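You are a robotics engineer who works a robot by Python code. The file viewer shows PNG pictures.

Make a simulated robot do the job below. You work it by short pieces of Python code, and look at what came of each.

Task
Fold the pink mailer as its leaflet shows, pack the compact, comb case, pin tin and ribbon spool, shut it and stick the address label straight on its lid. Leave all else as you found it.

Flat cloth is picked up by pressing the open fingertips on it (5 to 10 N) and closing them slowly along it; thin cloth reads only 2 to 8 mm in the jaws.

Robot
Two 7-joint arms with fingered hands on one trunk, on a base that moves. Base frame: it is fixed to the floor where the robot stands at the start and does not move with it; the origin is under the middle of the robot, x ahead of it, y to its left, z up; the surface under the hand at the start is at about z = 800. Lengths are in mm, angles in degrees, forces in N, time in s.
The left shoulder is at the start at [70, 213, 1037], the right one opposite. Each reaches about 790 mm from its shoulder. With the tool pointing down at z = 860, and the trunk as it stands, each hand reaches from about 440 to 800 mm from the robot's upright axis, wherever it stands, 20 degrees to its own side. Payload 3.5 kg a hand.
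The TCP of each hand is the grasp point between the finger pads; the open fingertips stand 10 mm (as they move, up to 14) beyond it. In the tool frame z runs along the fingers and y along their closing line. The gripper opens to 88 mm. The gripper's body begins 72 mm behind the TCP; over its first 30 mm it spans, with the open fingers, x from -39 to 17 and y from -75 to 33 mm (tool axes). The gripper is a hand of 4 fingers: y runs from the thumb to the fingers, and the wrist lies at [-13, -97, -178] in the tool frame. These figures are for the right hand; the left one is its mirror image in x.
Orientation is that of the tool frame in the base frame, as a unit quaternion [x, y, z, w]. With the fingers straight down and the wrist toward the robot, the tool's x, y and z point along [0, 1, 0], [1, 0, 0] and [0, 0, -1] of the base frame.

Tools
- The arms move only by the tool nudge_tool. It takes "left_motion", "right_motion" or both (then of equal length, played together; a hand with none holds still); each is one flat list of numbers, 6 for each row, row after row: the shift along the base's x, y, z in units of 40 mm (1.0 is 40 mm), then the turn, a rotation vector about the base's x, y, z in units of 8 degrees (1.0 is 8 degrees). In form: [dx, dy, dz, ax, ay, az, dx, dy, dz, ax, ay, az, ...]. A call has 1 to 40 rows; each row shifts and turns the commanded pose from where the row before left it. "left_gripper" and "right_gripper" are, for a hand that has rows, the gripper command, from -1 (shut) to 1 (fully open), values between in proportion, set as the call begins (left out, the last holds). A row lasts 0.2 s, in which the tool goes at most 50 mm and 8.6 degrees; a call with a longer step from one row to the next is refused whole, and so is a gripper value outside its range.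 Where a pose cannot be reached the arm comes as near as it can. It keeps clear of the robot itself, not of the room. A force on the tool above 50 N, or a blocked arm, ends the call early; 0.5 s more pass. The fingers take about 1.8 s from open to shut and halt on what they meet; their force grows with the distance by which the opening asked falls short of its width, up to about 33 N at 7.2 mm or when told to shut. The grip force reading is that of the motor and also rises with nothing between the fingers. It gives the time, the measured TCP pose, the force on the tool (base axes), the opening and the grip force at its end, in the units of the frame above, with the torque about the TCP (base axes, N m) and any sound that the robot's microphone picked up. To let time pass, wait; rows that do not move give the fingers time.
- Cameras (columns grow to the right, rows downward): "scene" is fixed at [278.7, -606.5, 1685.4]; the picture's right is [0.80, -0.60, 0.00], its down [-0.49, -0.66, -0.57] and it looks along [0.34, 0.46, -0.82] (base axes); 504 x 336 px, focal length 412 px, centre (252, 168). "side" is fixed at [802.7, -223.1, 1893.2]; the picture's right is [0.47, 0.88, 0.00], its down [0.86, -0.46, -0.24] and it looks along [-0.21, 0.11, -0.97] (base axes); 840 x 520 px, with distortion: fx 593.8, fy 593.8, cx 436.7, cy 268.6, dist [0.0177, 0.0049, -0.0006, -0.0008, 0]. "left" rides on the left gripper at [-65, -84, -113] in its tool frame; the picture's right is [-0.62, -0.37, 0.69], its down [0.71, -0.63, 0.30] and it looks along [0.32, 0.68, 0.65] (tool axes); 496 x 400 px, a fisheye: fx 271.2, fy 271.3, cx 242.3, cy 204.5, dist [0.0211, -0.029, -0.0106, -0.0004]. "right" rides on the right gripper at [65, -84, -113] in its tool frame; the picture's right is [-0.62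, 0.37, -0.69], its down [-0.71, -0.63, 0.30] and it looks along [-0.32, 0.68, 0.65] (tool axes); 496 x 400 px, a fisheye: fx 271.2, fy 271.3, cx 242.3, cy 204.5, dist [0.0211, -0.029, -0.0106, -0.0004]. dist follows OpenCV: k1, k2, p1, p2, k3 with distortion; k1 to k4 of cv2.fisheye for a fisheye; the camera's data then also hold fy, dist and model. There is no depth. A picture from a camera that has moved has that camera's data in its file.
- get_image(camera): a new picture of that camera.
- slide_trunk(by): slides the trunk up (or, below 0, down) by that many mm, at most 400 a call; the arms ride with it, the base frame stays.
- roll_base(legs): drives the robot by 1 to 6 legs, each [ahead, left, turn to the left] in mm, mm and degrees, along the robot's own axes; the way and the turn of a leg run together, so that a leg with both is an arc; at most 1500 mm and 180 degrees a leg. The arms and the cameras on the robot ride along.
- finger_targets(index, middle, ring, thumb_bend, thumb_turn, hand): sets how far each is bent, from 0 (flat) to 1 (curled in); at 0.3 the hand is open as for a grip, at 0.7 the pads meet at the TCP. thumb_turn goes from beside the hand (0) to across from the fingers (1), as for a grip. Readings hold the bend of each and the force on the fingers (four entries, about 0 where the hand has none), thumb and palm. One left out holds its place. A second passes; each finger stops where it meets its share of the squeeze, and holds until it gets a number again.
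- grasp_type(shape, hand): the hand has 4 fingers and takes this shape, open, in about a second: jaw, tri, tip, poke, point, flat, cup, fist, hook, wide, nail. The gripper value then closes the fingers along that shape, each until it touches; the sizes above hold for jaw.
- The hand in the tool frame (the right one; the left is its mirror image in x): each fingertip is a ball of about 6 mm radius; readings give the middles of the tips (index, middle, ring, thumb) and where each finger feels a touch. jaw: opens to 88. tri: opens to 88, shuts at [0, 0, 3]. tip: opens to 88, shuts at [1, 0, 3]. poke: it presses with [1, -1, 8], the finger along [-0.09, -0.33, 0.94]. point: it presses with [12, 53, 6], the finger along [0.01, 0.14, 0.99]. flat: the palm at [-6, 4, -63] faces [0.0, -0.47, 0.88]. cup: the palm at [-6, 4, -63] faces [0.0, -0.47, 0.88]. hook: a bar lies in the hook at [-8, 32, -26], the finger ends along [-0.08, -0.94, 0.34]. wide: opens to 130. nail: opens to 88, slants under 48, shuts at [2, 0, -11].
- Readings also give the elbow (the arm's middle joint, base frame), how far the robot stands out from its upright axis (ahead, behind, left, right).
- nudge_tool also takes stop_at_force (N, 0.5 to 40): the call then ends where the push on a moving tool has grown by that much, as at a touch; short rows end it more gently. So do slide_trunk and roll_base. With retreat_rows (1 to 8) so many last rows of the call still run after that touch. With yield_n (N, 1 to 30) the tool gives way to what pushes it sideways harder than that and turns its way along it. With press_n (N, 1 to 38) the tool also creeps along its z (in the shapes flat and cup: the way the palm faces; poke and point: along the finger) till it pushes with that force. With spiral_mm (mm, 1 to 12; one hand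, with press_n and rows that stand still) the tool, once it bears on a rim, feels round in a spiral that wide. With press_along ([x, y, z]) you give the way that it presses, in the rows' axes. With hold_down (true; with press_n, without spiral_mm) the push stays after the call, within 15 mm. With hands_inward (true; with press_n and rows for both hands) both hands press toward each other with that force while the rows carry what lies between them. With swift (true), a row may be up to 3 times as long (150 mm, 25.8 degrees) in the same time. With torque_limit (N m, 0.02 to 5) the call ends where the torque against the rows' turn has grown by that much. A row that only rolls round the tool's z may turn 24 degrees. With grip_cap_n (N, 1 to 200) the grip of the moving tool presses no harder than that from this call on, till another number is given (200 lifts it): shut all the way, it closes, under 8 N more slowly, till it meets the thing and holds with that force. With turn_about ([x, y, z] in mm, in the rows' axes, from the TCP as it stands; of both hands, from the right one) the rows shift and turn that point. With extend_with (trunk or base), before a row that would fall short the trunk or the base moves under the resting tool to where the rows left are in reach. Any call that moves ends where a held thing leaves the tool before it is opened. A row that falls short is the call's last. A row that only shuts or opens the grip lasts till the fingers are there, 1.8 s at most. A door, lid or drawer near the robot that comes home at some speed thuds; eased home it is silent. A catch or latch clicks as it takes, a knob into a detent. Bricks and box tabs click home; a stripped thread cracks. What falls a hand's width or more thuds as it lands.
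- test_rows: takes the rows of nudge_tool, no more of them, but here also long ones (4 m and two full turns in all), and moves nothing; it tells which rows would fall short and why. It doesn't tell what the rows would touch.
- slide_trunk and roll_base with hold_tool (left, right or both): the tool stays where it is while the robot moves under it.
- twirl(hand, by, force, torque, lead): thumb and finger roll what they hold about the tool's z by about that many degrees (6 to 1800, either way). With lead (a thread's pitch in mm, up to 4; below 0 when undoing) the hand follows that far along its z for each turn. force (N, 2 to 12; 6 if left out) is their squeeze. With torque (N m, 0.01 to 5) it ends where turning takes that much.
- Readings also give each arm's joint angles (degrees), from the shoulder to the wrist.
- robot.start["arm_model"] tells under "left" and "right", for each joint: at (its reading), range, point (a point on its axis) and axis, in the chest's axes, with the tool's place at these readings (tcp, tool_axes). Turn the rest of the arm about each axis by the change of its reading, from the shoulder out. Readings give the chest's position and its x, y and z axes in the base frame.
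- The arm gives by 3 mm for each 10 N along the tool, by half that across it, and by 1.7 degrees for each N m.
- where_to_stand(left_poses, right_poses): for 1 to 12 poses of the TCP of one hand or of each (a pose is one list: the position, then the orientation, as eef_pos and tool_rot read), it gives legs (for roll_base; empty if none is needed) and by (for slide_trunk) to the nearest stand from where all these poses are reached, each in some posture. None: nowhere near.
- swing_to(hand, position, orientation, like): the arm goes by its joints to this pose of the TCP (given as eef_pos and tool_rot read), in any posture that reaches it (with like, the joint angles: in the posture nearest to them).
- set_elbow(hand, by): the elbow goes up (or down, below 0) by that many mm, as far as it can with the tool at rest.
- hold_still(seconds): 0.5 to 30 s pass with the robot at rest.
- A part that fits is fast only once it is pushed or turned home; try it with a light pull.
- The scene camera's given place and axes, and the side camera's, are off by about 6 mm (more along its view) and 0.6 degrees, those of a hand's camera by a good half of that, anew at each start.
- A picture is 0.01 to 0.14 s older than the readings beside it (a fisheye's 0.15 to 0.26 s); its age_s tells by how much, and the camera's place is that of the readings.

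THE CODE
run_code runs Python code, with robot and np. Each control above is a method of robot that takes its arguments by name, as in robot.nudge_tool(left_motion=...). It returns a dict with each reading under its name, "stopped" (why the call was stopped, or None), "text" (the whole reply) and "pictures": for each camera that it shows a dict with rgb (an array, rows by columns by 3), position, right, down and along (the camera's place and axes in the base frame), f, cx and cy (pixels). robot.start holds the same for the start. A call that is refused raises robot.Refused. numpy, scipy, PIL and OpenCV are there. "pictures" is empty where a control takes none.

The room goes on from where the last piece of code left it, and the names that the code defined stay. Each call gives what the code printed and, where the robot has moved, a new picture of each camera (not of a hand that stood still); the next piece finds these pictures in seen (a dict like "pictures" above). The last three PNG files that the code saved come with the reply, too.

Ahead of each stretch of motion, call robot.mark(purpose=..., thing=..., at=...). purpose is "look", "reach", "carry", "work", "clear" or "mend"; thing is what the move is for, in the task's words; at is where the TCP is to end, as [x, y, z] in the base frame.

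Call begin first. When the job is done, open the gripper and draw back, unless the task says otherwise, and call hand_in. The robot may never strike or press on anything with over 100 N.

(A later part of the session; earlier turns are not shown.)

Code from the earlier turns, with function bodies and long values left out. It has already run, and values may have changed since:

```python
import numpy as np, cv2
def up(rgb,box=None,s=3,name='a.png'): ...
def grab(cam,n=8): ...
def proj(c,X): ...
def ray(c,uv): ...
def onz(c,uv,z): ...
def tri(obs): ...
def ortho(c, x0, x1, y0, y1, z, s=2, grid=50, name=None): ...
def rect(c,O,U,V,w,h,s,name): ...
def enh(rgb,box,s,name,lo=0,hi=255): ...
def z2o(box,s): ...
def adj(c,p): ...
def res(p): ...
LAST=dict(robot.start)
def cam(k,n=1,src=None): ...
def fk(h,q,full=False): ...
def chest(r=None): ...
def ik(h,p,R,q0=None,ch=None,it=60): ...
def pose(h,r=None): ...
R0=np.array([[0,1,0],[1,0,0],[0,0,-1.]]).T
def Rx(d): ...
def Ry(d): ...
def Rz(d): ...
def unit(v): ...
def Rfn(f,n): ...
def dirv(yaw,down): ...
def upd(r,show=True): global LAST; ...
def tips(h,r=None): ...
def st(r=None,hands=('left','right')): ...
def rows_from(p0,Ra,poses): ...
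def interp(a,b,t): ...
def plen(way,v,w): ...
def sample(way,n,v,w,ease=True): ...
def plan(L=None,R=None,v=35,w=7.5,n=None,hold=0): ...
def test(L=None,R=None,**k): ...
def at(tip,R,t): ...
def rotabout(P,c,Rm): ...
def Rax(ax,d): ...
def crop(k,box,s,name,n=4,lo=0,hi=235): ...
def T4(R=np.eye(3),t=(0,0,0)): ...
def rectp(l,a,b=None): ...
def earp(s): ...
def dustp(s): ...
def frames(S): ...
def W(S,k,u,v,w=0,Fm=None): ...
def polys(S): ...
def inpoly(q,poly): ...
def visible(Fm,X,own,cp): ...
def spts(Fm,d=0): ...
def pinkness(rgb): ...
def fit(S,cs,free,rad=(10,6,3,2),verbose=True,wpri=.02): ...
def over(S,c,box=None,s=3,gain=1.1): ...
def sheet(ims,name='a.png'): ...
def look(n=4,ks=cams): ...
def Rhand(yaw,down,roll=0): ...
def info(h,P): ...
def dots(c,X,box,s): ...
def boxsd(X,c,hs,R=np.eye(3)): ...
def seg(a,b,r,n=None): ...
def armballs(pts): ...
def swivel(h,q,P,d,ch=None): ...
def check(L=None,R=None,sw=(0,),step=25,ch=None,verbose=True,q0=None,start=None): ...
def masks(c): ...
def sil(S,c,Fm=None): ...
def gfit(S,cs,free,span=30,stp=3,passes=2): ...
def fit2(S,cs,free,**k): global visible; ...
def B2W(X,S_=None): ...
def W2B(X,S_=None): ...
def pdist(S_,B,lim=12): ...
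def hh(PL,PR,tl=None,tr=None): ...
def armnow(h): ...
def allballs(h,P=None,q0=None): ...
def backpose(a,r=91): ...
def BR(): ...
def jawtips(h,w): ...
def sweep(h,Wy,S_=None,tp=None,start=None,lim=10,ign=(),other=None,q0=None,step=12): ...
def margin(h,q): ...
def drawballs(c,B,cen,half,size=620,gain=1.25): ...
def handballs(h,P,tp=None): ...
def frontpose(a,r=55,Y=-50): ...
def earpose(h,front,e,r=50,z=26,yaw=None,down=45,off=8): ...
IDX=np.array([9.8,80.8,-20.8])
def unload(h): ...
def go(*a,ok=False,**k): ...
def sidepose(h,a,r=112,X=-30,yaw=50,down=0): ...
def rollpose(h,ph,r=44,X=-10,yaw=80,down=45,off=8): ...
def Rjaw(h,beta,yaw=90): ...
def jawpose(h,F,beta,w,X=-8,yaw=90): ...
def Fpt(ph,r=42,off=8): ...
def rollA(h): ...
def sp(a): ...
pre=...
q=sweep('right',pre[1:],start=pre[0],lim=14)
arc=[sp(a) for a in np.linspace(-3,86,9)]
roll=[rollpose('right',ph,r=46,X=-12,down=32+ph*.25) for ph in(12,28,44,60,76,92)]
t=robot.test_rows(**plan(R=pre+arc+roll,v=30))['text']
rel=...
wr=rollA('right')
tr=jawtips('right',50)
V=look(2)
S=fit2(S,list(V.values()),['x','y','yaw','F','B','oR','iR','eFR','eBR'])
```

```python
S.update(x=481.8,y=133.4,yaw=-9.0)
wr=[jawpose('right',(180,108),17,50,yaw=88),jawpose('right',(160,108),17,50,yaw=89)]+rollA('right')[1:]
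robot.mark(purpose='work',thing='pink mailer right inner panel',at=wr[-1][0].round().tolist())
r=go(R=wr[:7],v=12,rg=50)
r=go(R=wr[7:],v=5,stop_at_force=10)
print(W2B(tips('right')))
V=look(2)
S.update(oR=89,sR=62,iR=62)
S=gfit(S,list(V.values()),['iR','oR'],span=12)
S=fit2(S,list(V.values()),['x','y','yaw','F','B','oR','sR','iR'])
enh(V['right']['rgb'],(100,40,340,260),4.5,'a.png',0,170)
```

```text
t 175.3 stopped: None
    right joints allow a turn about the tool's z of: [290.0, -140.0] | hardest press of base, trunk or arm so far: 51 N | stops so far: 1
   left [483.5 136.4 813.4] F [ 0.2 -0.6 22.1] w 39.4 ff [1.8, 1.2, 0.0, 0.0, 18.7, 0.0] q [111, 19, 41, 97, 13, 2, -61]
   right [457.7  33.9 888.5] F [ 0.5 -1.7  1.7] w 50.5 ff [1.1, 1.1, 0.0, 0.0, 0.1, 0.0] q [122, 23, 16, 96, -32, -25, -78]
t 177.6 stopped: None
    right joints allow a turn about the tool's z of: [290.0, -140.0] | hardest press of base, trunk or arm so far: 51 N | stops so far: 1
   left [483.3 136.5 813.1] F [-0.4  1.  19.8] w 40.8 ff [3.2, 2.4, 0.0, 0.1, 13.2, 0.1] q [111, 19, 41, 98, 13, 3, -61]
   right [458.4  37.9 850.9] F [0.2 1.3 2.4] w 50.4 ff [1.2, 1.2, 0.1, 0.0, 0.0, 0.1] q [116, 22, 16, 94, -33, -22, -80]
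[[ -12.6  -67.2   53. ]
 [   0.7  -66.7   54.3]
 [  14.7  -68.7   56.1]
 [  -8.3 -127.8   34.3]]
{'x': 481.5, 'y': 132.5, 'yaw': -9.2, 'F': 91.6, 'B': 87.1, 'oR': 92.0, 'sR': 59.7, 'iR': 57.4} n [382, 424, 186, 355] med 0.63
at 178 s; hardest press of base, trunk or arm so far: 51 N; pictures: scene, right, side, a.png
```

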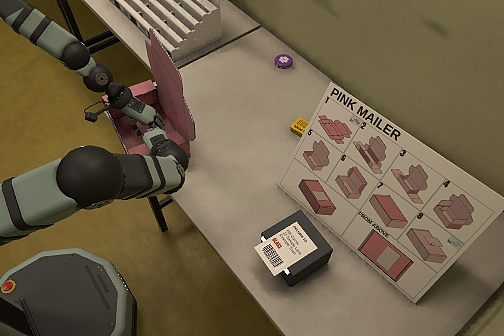

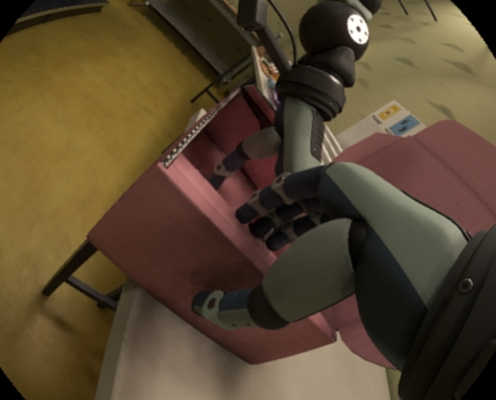

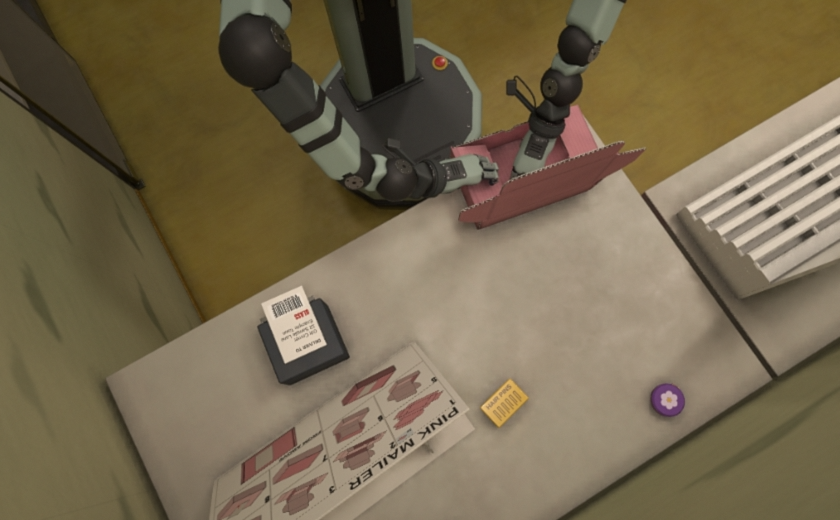

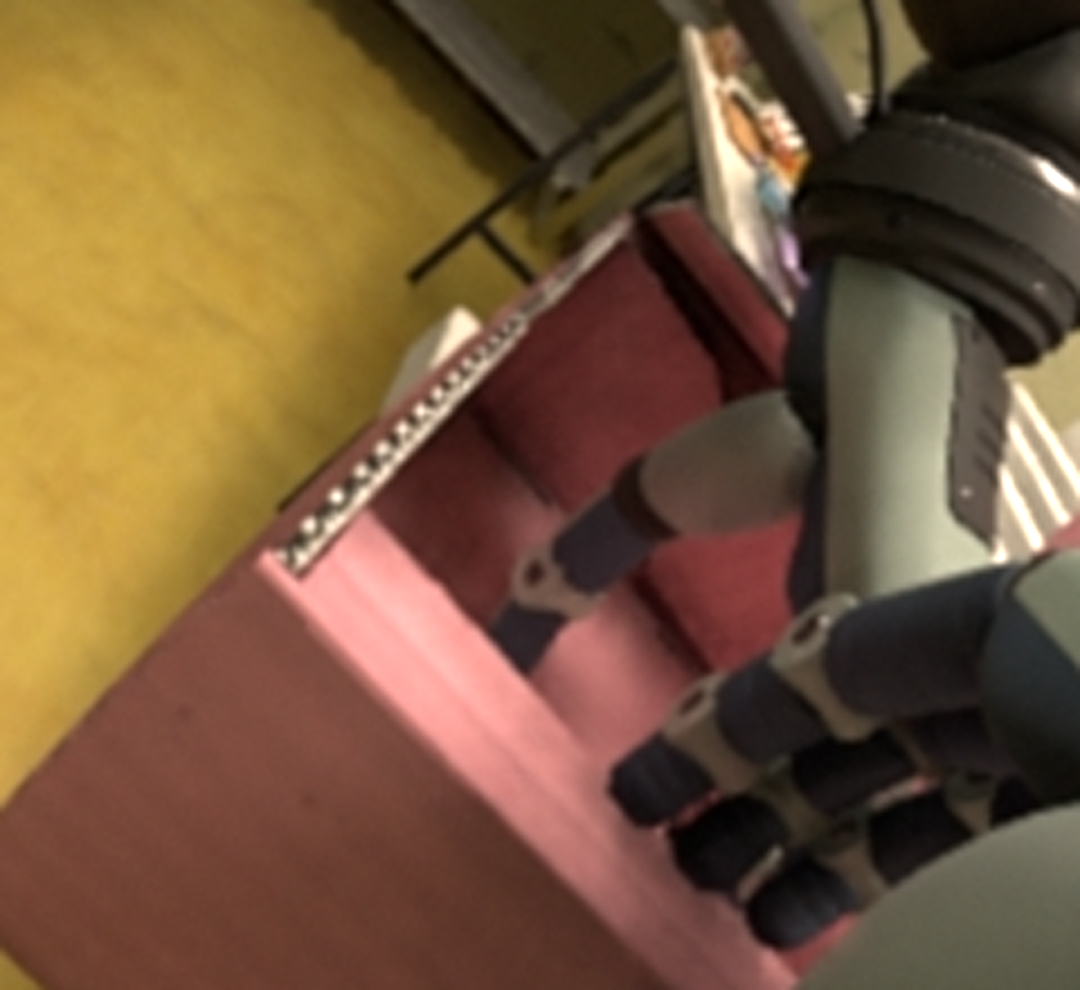

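```python
robot.mark(purpose='work',thing='pink mailer right inner panel',at=B2W([-8,-111,28]).round().tolist())
for F_,be,w_ in (((73,39),12,39),((84,30),6,27)):
    r=go(R=[jawpose('right',F_,be,w_)],n=3,rg=w_,grip_cap_n=14)
    print(W2B(tips('right'))[[1,3]],LAST['right_grip_force'])
    if np.linalg.norm(LAST['right_ft_force'])>8: break
V=look(2)
S.update(sR=90,iR=70)
S=gfit(S,list(V.values()),['iR','oR'],span=15)
S=fit2(S,list(V.values()),['x','y','yaw','F','B','oR','iR'])
enh(V['left']['rgb'],(130,0,400,180),4.5,'a.png',0,170)
```

```text
t 178.7 stopped: None
    right joints allow a turn about the tool's z of: [200.0, -150.0] | hardest press of base, trunk or arm so far: 51 N | stops so far: 1
   left [482.8 134.8 812.8] F [-0.1  1.5 19.3] w 39.7 ff [8.8, 2.7, 0.0, 0.0, 7.8, 0.0] q [111, 19, 41, 98, 13, 3, -62]
   right [457.8  36.4 842.3] F [0.8 0.3 2.6] w 39.6 ff [2.2, 0.8, 0.1, 0.0, 2.5, 0.1] q [117, 18, 15, 94, -29, -21, -78]
[[   1.9  -70.3   41.4]
 [  -8.3 -120.8   31. ]] 4.6
t 179.9 stopped: None
    right joints allow a turn about the tool's z of: [180.0, -150.0] | hardest press of base, trunk or arm so far: 51 N | stops so far: 1
   left [482.2 135.7 812. ] F [ 0.7  0.6 19.3] w 40.1 ff [0.0, 1.4, 0.0, 0.1, 18.7, 0.0] q [111, 19, 41, 97, 13, 3, -61]
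   right [457.5  31.4 832.4] F [-0.4 -2.4  2. ] w 29.1 ff [2.2, 0.6, 0.0, 0.0, 5.4, 0.0] q [119, 14, 14, 94, -25, -21, -76]
[[   2.4  -83.    27.1]
 [  -8.8 -121.    25.2]] 12.0
{'x': 481.1, 'y': 132.6, 'yaw': -9.1, 'F': 92.3, 'B': 87.9, 'oR': 87.7, 'iR': 68.4} n [374, 339, 163, 372] med 0.72
at 180 s; hardest press of base, trunk or arm so far: 51 N; pictures: scene, right, side, a.png
```

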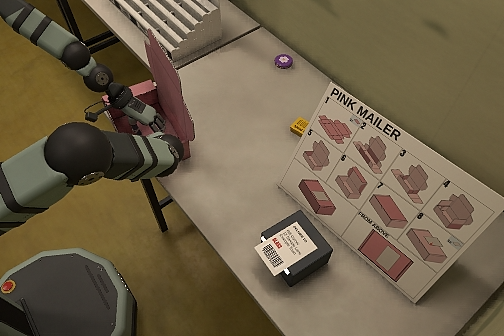

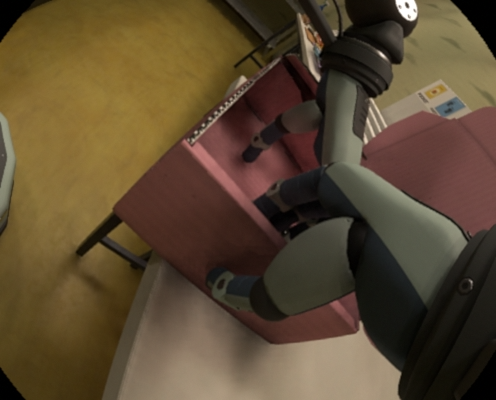

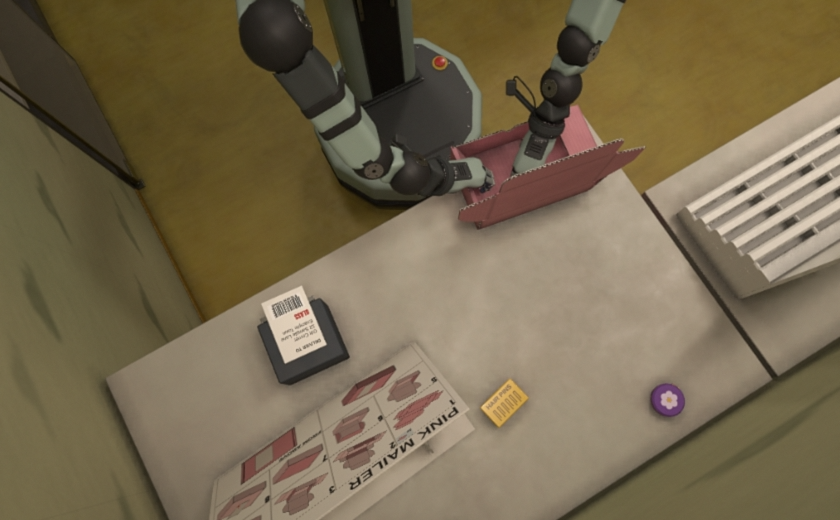

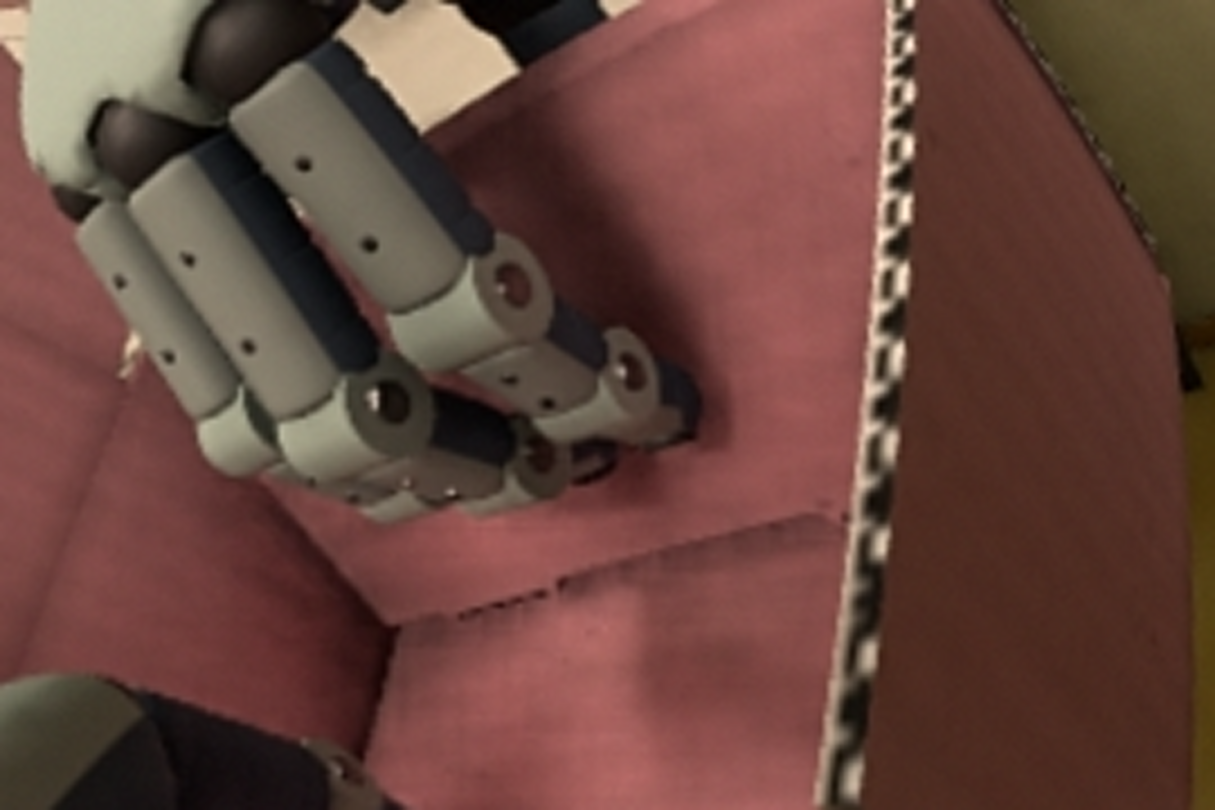

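```python
r=go(R=[(B2W([-8,-110,27]),Rjaw('right',2))],n=2,hold=5,rg=3,grip_cap_n=20)
print(r['text'])
print(W2B(tips('right')))
V=look(2)
enh(V['left']['rgb'],(130,0,400,180),4.5,'a.png',0,170)
```

```text
t 181.7 stopped: None
    right joints allow a turn about the tool's z of: [160.0, -160.0] | hardest press of base, trunk or arm so far: 51 N | stops so far: 1
   left [482.2 135.6 811.8] F [-0.1 -0.8 18.2] w 40.3 ff [0.0, 6.5, 0.1, 0.0, 12.1, 0.0] q [111, 19, 41, 98, 13, 3, -62]
   right [455.9  27.7 833.4] F [2.5 3.5 5. ] w 19.8 ff [11.5, 5.8, 1.2, 0.0, 14.4, 0.0] q [121, 12, 13, 94, -23, -22, -76]
clock: 181.7
left_eef_pos: [482.2, 135.6, 811.8]
left_tool_rot: [0.941, 0.337, 0.004, 0.002]
left_ft_force: [-0.1, -0.8, 18.2]
left_mean force: [-0.13, -0.71, 19.21]
left_still pressing with: 20
left_moment: [0.16, 0.16, -0.07]
left_gripper_width: 40.3
left_grip_force: 0.0
left_shape: jaw
left_bend: [0.52, 0.52, 0.52, 0.51, 1.0]
left_finger forces: [0.0, 6.5, 0.1, 0.0, 12.1, 0.0]
left_fingertips: [[-5.1, 25.2, 2.3], [9.6, 26.3, 2.5], [22.5, 26.5, -0.7], [-0.5, -27.1, 1.9]]
left_touch: [-, [6.9, 25.1, 9.7], -, [-2.7, -30.4, 10.1]]
left_joint angles: [111.1, 19.0, 40.8, 97.6, 12.9, 2.9, -61.5]
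left_elbow: [298.3, 393.4, 1189.9]
right_eef_pos: [455.9, 27.7, 833.4]
right_tool_rot: [0.077, 0.997, 0.019, 0.001]
right_ft_force: [2.5, 3.5, 5.0]
right_mean force: [1.81, 2.42, 4.13]
right_moment: [0.12, -0.04, 0.05]
right_gripper_width: 19.8
right_grip_force: 19.9
right_shape: jaw
right_bend: [0.61, 0.6, 0.61, 0.62, 1.0]
right_finger forces: [11.5, 5.8, 1.2, 0.0, 14.4, 0.0]
right_fingertips: [[5.3, 16.2, 2.9], [-9.9, 16.6, 3.0], [-23.0, 16.8, 0.2], [-0.2, -13.1, 2.2]]
right_touch: [[4.4, 12.6, 4.2], [-9.8, 13.4, 3.3], [-23.1, 13.6, 1.3], [-0.2, -8.9, 1.5]]
right_joint angles: [120.6, 12.1, 13.4, 94.2, -23.1, -21.9, -75.5]
right_elbow: [286.6, -166.5, 1232.1]
right joints allow a turn about the tool's z of: [160.0, -160.0]
trunk travel left (down, up): [-670.0, 170.0]
robot x, y, heading: [-46.6, 97.5, -0.0]
stands out: [585.0, 265.0, 364.0, 330.0]
chest position: [-43.3, 102.0, 1107.0]
chest axes: [[1.0, -0.0007, -0.0014], [0.0007, 1.0, -0.0001], [0.0014, 0.0001, 1.0]]
hardest press of base, trunk or arm so far: 51 N
stops so far: 1
[[ -13.7  -91.3   27.1]
 [   1.5  -90.8   27. ]
 [  14.6  -90.6   29.8]
 [  -8.1 -120.5   26.7]]
at 182 s; hardest press of base, trunk or arm so far: 51 N; pictures: scene, right, side, a.png
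```

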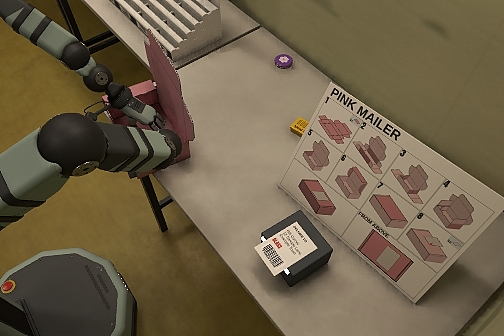

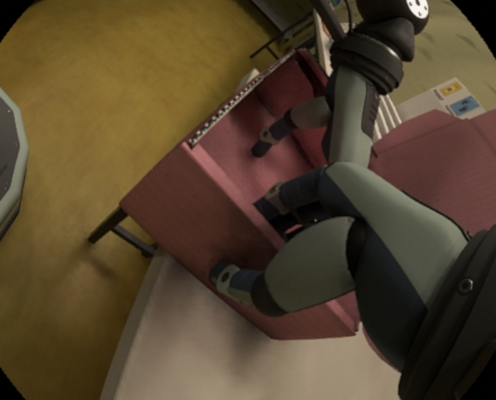

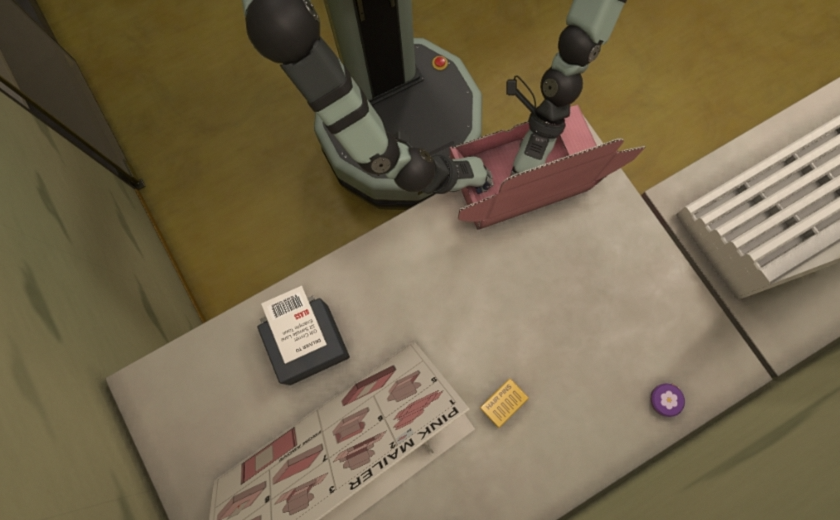

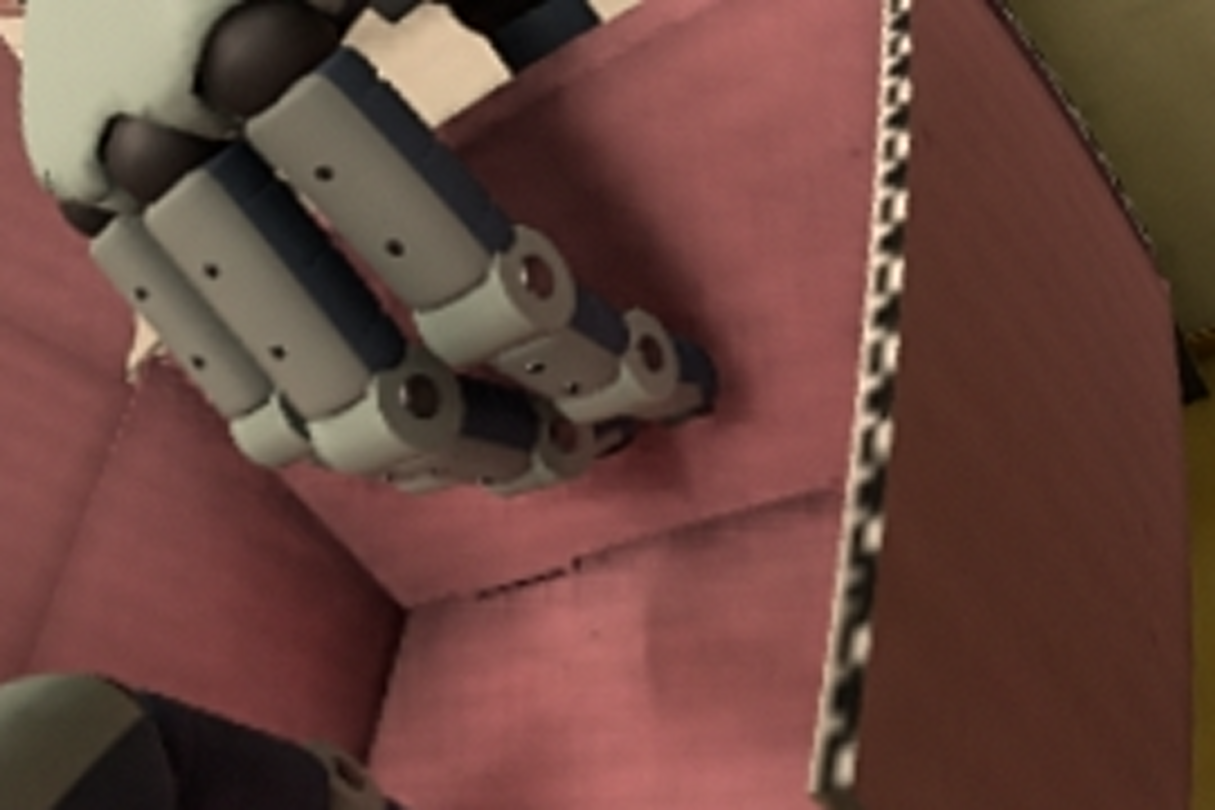

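```python
r=upd(robot.nudge_tool(right_motion=[0,0,2.5/40,0,0,0]+[0.]*24,right_gripper=-1,grip_cap_n=30))
print(W2B(tips('right')),r['right_grip_force'],r.get('right_mean force'))
V=look(2)
enh(V['left']['rgb'],(130,0,400,180),4.5,'a.png',0,170)
```

```text
t 183.2 stopped: None
    right joints allow a turn about the tool's z of: [160.0, -160.0] | hardest press of base, trunk or arm so far: 51 N | stops so far: 1
   left [482.5 135.5 812. ] F [ 0.4  0.8 20. ] w 40.0 ff [3.5, 0.6, 0.0, 0.0, 16.1, 0.0] q [111, 19, 41, 98, 13, 3, -61]
   right [455.8  24.1 832.9] F [ 0.4 -2.9 -0.3] w 10.2 ff [13.9, 5.9, 0.5, 0.0, 23.0, 0.0] q [121, 12, 13, 94, -23, -22, -75]
[[ -10.8 -101.9   27. ]
 [   1.1 -101.3   27.8]
 [  15.3  -99.1   30.4]
 [  -8.2 -118.1   27.4]] 30.0 [0.65, -0.44, 0.74]
at 183 s; hardest press of base, trunk or arm so far: 51 N; pictures: scene, right, side, a.png
```

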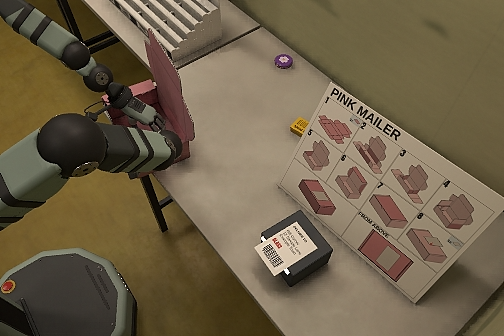

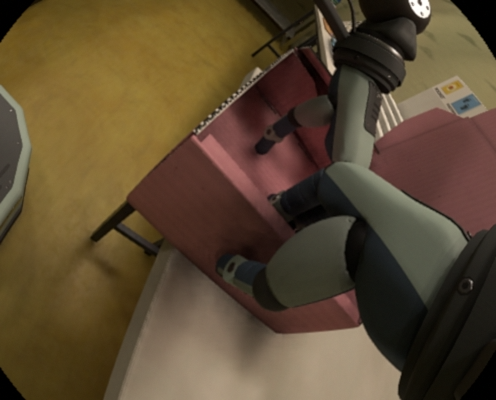

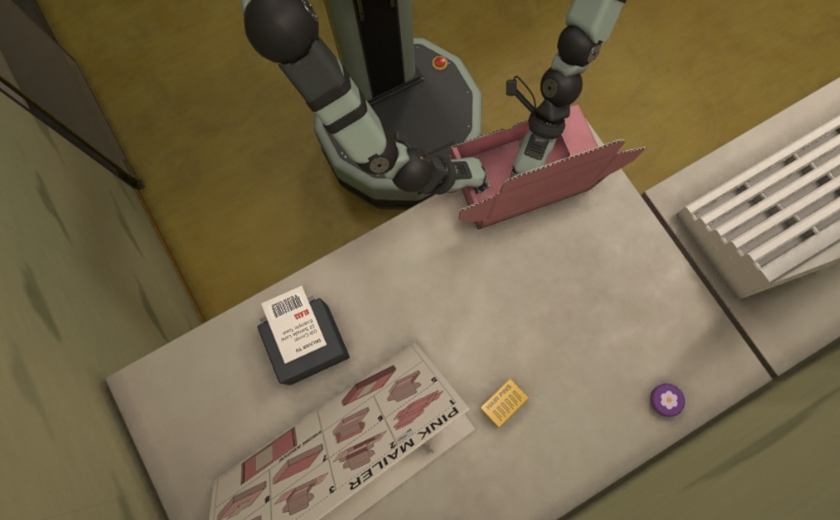

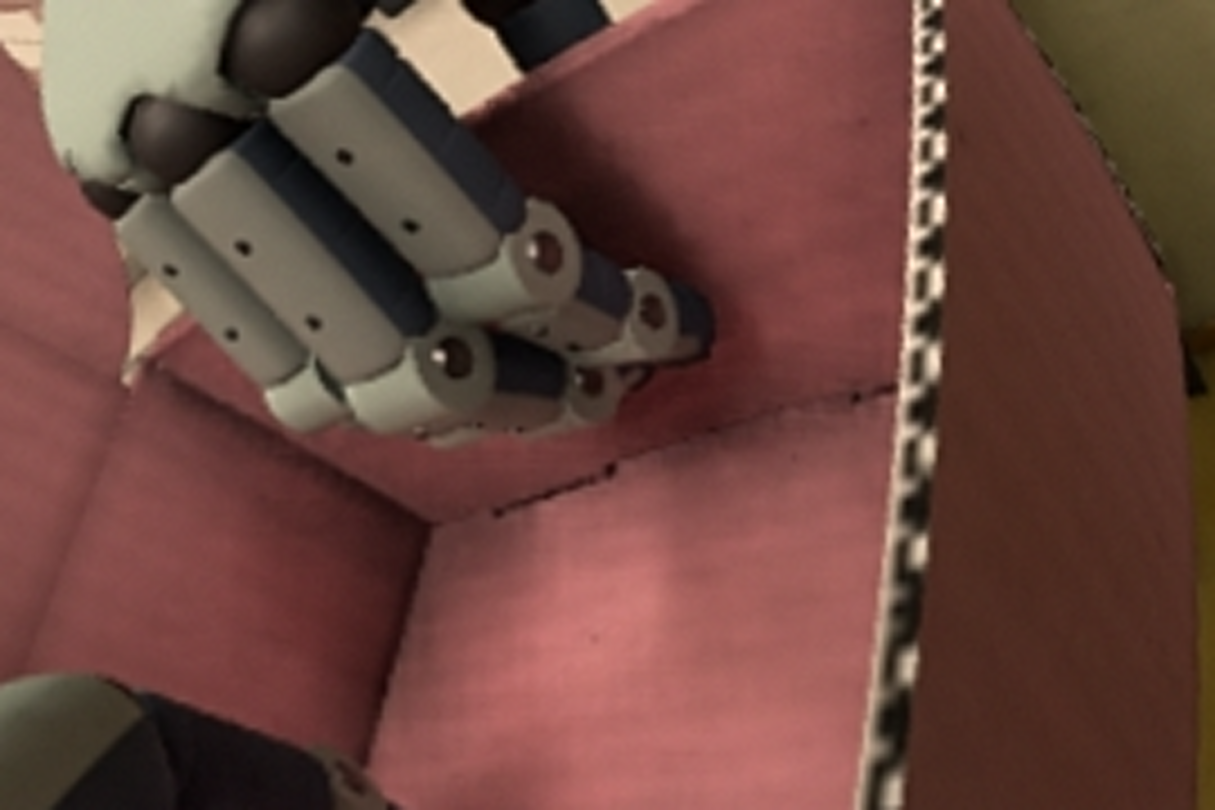

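```python
print([l for l in r['text'].split('\n') if not l.startswith(('left_','chest','trunk','robot'))]);print([k for k in r.keys() if not k.startswith(('left_','right_'))])
V=look(6)
S.update(oR=90,sR=90,iR=90)
S=fit2(S,list(V.values()),['x','y','yaw','F','B','oR'])
ortho(V['left'],400,570,-10,90,804,7,grid=10,name='a.png')
enh(V['right']['rgb'],(120,60,380,350),4,'b.png',0,170)
print(W(S,'floor',38,-108),W(S,'floor',-38,-108))
```

```text
['clock: 183.2', 'right_eef_pos: [455.8, 24.1, 832.9]', 'right_tool_rot: [0.079, 0.997, 0.016, -0.001]', 'right_ft_force: [0.4, -2.9, -0.3]', 'right_mean force: [0.65, -0.44, 0.74]', 'right_moment: [0.03, 0.02, 0.04]', 'right_gripper_width: 10.2', 'right_grip_force: 30.0', 'right_shape: jaw', 'right_bend: [0.69, 0.68, 0.66, 0.66, 1.0]', 'right_finger forces: [13.9, 5.9, 0.5, 0.0, 23.0, 0.0]', 'right_fingertips: [[2.9, 9.1, 2.2], [-9.0, 9.8, 1.4], [-23.2, 12.0, -1.2], [0.3, -7.0, 1.3]]', 'right_touch: [[3.0, 6.2, 1.9], [-8.5, 5.7, 2.3], [-22.6, 6.8, -1.2], [-1.0, -3.1, 0.9]]', 'right_joint angles: [120.9, 12.2, 13.2, 94.5, -22.8, -22.0, -75.4]', 'right_elbow: [288.2, -168.4, 1231.2]', "right joints allow a turn about the tool's z of: [160.0, -160.0]", 'stands out: [585.0, 265.0, 363.0, 331.0]', 'hardest press of base, trunk or arm so far: 51 N', 'stops so far: 1']
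['stopped', 'text', 'clock', "right joints allow a turn about the tool's z of", 'trunk travel left (down, up)', 'robot x, y, heading', 'stands out', 'chest position', 'chest axes', 'hardest press of base, trunk or arm so far', 'stops so far', 'pictures']
{'x': 481.9, 'y': 133.9, 'yaw': -9.0, 'F': 90.7, 'B': 87.7, 'oR': 88.7} n [362, 344, 198, 338] med 0.59
[502.6  21.2 804. ] [427.5  33.1 804. ]
at 183 s; hardest press of base, trunk or arm so far: 51 N; pictures: a.png, b.png
```

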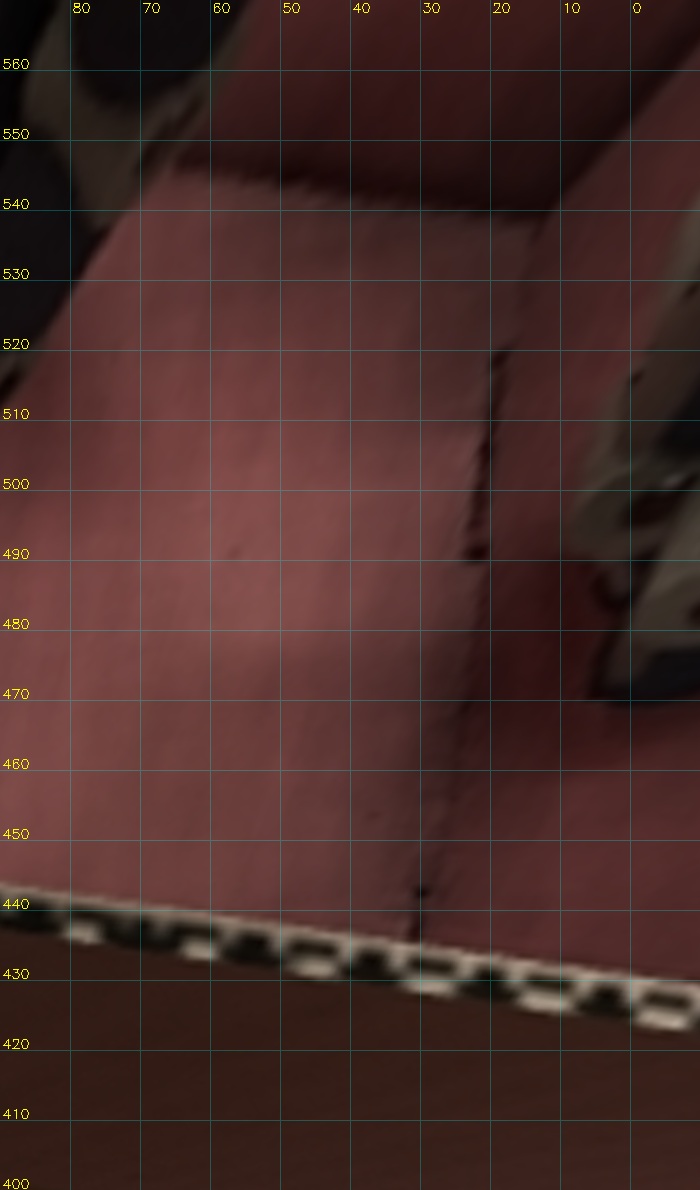

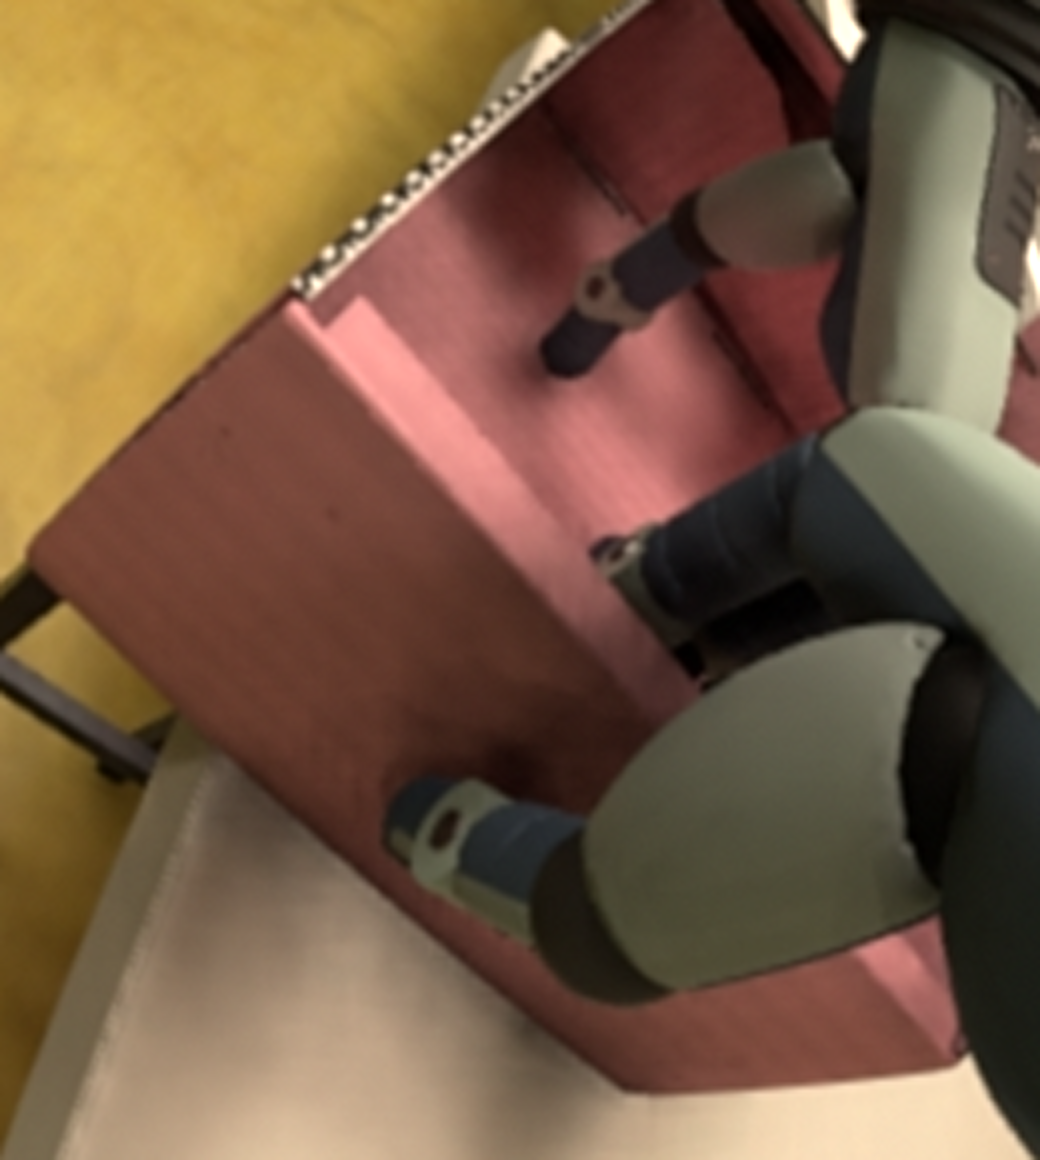

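```python
r=upd(robot.nudge_tool(right_motion=[0,0,-1.5/40,0,0,0]*2+[0.]*12))
print(r.get('right_mean force'))
robot.mark(purpose='clear',thing='pink mailer right side wall',at=pose('right')[0].round().tolist())
r=upd(robot.nudge_tool(right_motion=[0.]*6+[0,0,2/40,0,0,0]+[0.]*12,right_gripper=36/44-1))
V=look(4)
S=fit2(S,list(V.values()),['x','y','yaw','F','B','oR'])
ortho(V['left'],400,570,-10,90,804,5,grid=10,name='a.png')
enh(V['left']['rgb'],(130,0,400,180),4,'b.png',0,170)
```

```text
t 184.5 stopped: None
    right joints allow a turn about the tool's z of: [160.0, -160.0] | hardest press of base, trunk or arm so far: 51 N | stops so far: 1
   left [482.3 135.8 811.9] F [ 0.5  1.2 19.6] w 40.4 ff [0.1, 4.2, 0.0, 0.0, 15.4, 0.0] q [111, 19, 41, 98, 13, 3, -62]
   right [456.2  24.6 832.6] F [-1.6 -2.7  4. ] w 9.6 ff [13.8, 5.6, 2.9, 0.0, 25.6, 0.0] q [121, 12, 13, 94, -23, -22, -76]
[-1.3, -3.48, 4.74]
t 188.6 stopped: None
    right joints allow a turn about the tool's z of: [160.0, -160.0] | heard: click, click, click, click | hardest press of base, trunk or arm so far: 51 N | stops so far: 1
   left [482.  135.8 813.9] F [ 0.2  0.8 20.5] w 39.5 ff [0.0, 0.9, 0.2, 0.0, 19.5, 0.1] q [111, 19, 41, 97, 14, 2, -61]
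   right [455.4  24.8 833.7] F [ 0.7 -0.3 -0.7] w 36.4 ff [0.1, 0.0, 0.1, 0.1, 0.0, 0.1] q [121, 12, 13, 94, -23, -22, -75]
{'x': 482.0, 'y': 135.1, 'yaw': -9.1, 'F': 89.7, 'B': 87.7, 'oR': 87.1} n [357, 338, 206, 359] med 0.6
at 189 s; hardest press of base, trunk or arm so far: 51 N; pictures: scene, right, side, a.png, b.png
```

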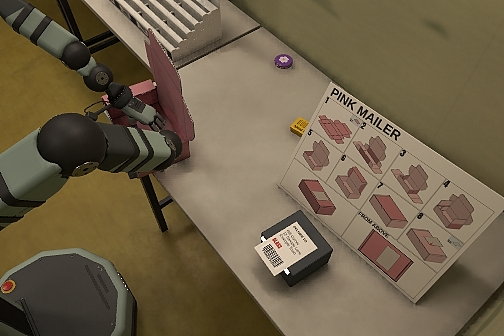

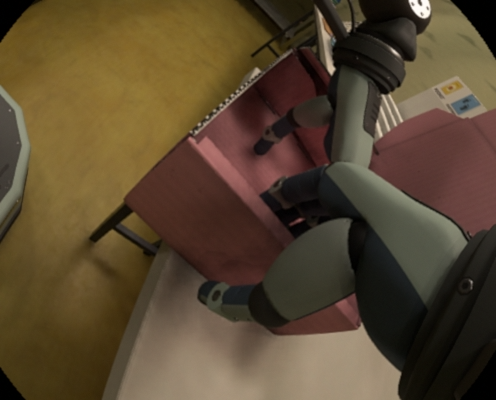

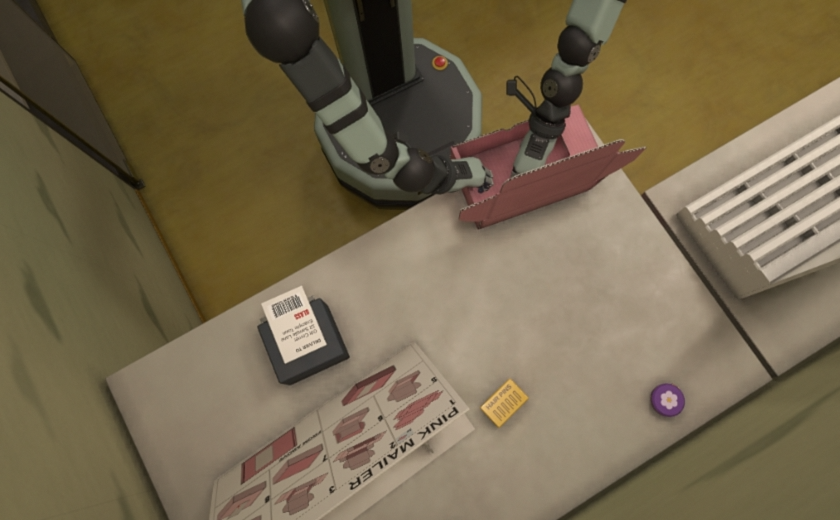

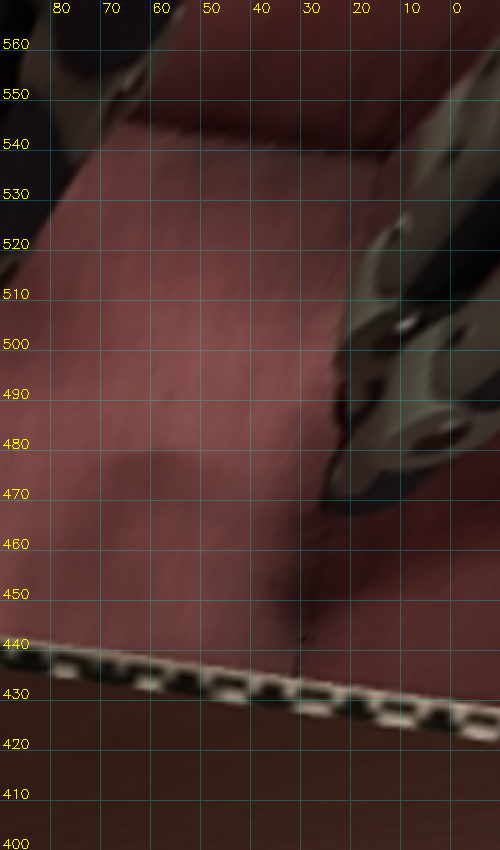

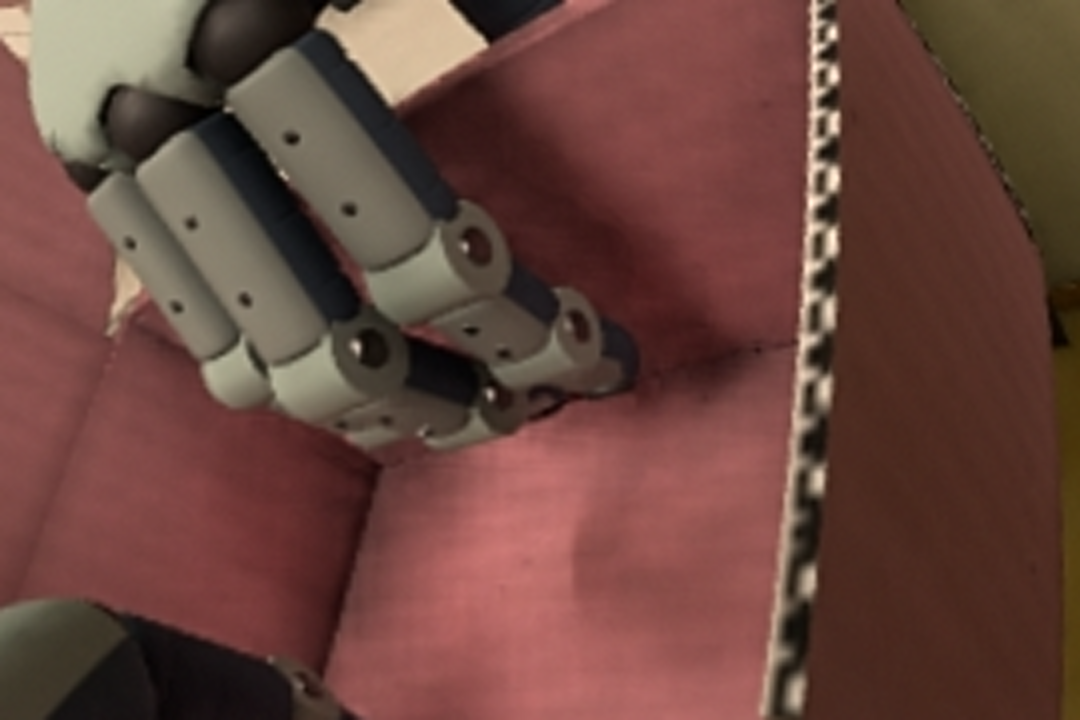

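```python
V=look(2)
S.update(oR=89)
S=fit2(S,list(V.values()),['x','y','yaw','F','B','oL','iL','eFL','eBL'])
print(W2B(W(S,'iL',65,0)),W2B(W(S,'oL',67,0)))
robot.mark(purpose='work',thing='pink mailer right side wall (steady it)',at=pose('right')[0].round().tolist())
r=upd(robot.nudge_tool(right_motion=[0.]*6,right_gripper=-1,grip_cap_n=8))
p,R=pose('left');u=unload('left')
wl=[(p+[0,0,45],R),(B2W([-4,15,100]),BR()@Rz(-55)@R0),jawpose('left',(60,128),14,54,yaw=80),jawpose('left',(98,116),24,54),jawpose('left',(99,100),24,54)]
sweep('left',wl,tp=jawtips('left',54),lim=12,ign=('floor','table'),other=allballs('right'))
```

```text
{'x': 481.5, 'y': 132.7, 'yaw': -8.9, 'F': 89.7, 'B': 87.7, 'oL': 62.7, 'iL': 46.2, 'eFL': 92.3, 'eBL': 85.5} n [372, 338, 207, 376] med 0.54
[ 0.  79.8 87.8] [  0.  144.7  59.6]
t 190.4 stopped: None
    right joints allow a turn about the tool's z of: [160.0, -160.0] | hardest press of base, trunk or arm so far: 51 N | stops so far: 1
   left [481.9 136.1 813.8] F [-0.2  1.  19.3] w 40.3 ff [2.6, 2.2, 0.1, 0.1, 15.4, 0.0] q [111, 19, 41, 98, 13, 3, -61]
   right [456.   25.1 834.1] F [ 0.3  2.9 -0.1] w 5.8 ff [5.5, 1.5, 0.9, 0.0, 5.4, 0.1] q [121, 12, 13, 94, -23, -22, -75]
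left q [101, 37, 45, 65, -12, -70, -100] {'iL': (9, 56, [77, 22, -12], '@0.52'), 'sL': (11, 56, [6, 8, -19], '@1.00')}
at 190 s; hardest press of base, trunk or arm so far: 51 N; pictures: scene, right, side
```

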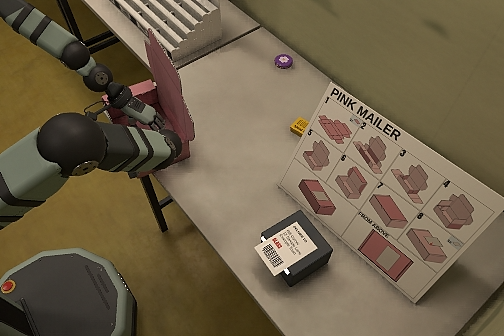

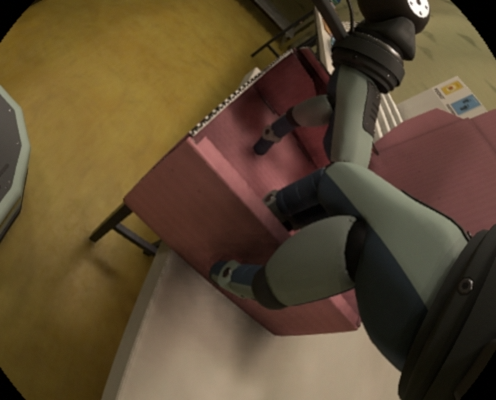

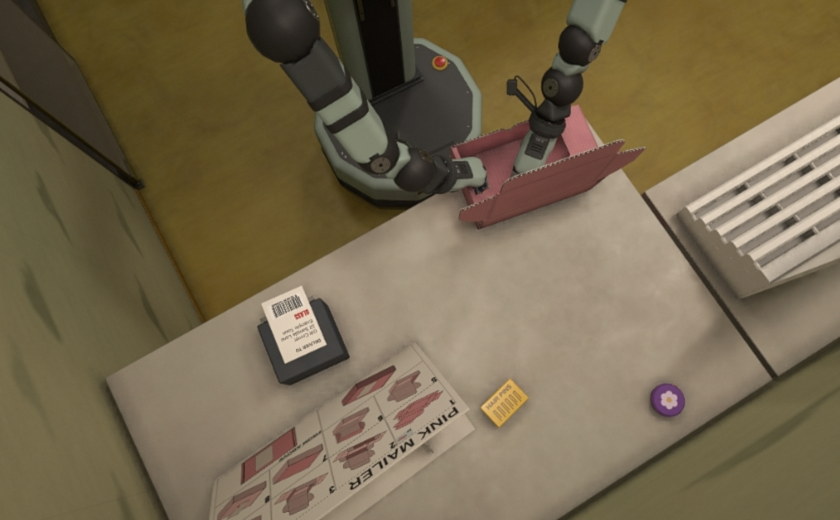

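```python
S.update(x=481.7,y=133.2,yaw=-9.0)
wl[1]=(B2W([-4,12,106]),BR()@Rz(-55)@R0);wl[2]=jawpose('left',(58,134),14,54,yaw=80)
robot.mark(purpose='reach',thing='pink mailer left inner panel',at=wl[-1][0].round().tolist())
r=go(L=[(a_+u,b_) for a_,b_ in wl],v=24,lg=54)
print(W2B(tips('left')))
wl=[jawpose('left',(95,90),24,54),jawpose('left',(83,86),24,54),jawpose('left',(70,82),22,54),jawpose('left',(63,73),19,54),jawpose('left',(62,62),18,54),jawpose('left',(64,53),17,54)]
robot.mark(purpose='work',thing='pink mailer left inner panel',at=wl[-1][0].round().tolist())
r=go(L=wl,v=5,stop_at_force=10)
print(W2B(tips('left')))
V=look(2)
S.update(oL=89,sL=75,iL=45)
S=gfit(S,list(V.values()),['iL','oL'],span=12)
S=fit2(S,list(V.values()),['x','y','yaw','F','B','oL','iL'])
enh(V['left']['rgb'],(150,60,420,300),4,'a.png',0,170)
```

```text
t 193.9 stopped: None
    left joints allow a turn about the tool's z of: [130.0, -210.0] | hardest press of base, trunk or arm so far: 51 N | stops so far: 1
   left [491.7 263.2 889.5] F [0.1 0.  0.7] w 53.9 ff [0.0, 0.1, 0.0, 0.1, 0.1, 0.1] q [103, 38, 42, 68, -15, -68, -99]
   right [456.5  25.9 833.3] F [ 1.6 -0.2  1.8] w 3.9 ff [5.9, 1.7, 0.6, 0.1, 8.0, 0.0] q [121, 12, 13, 95, -23, -22, -76]
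[[-15.2  99.   95.6]
 [ -1.2  99.7  96.7]
 [ 12.4  99.4  98.3]
 [-10.6 160.   70.3]]
t 197.2 stopped: None
    left joints allow a turn about the tool's z of: [140.0, -210.0] | hardest press of base, trunk or arm so far: 51 N | stops so far: 1
   left [488.5 230.3 850.2] F [-0.1  0.4  1.8] w 53.7 ff [0.3, 0.6, 0.0, 0.0, 0.1, 0.1] q [104, 31, 37, 70, -13, -59, -101]
   right [456.5  25.7 833.3] F [ 0.5 -0.2  2.6] w 3.8 ff [6.1, 1.1, 0.6, 0.2, 7.9, 0.1] q [121, 12, 13, 95, -23, -22, -76]
[[-13.5  65.1  52.7]
 [ -0.1  64.1  52.2]
 [ 14.1  64.9  55.4]
 [ -8.4 128.5  34.5]]
{'x': 482.3, 'y': 131.3, 'yaw': -8.8, 'F': 90.6, 'B': 87.8, 'oL': 86.5, 'iL': 42.1} n [365, 348, 312, 356] med 0.61
at 197 s; hardest press of base, trunk or arm so far: 51 N; pictures: scene, left, side, a.png
```

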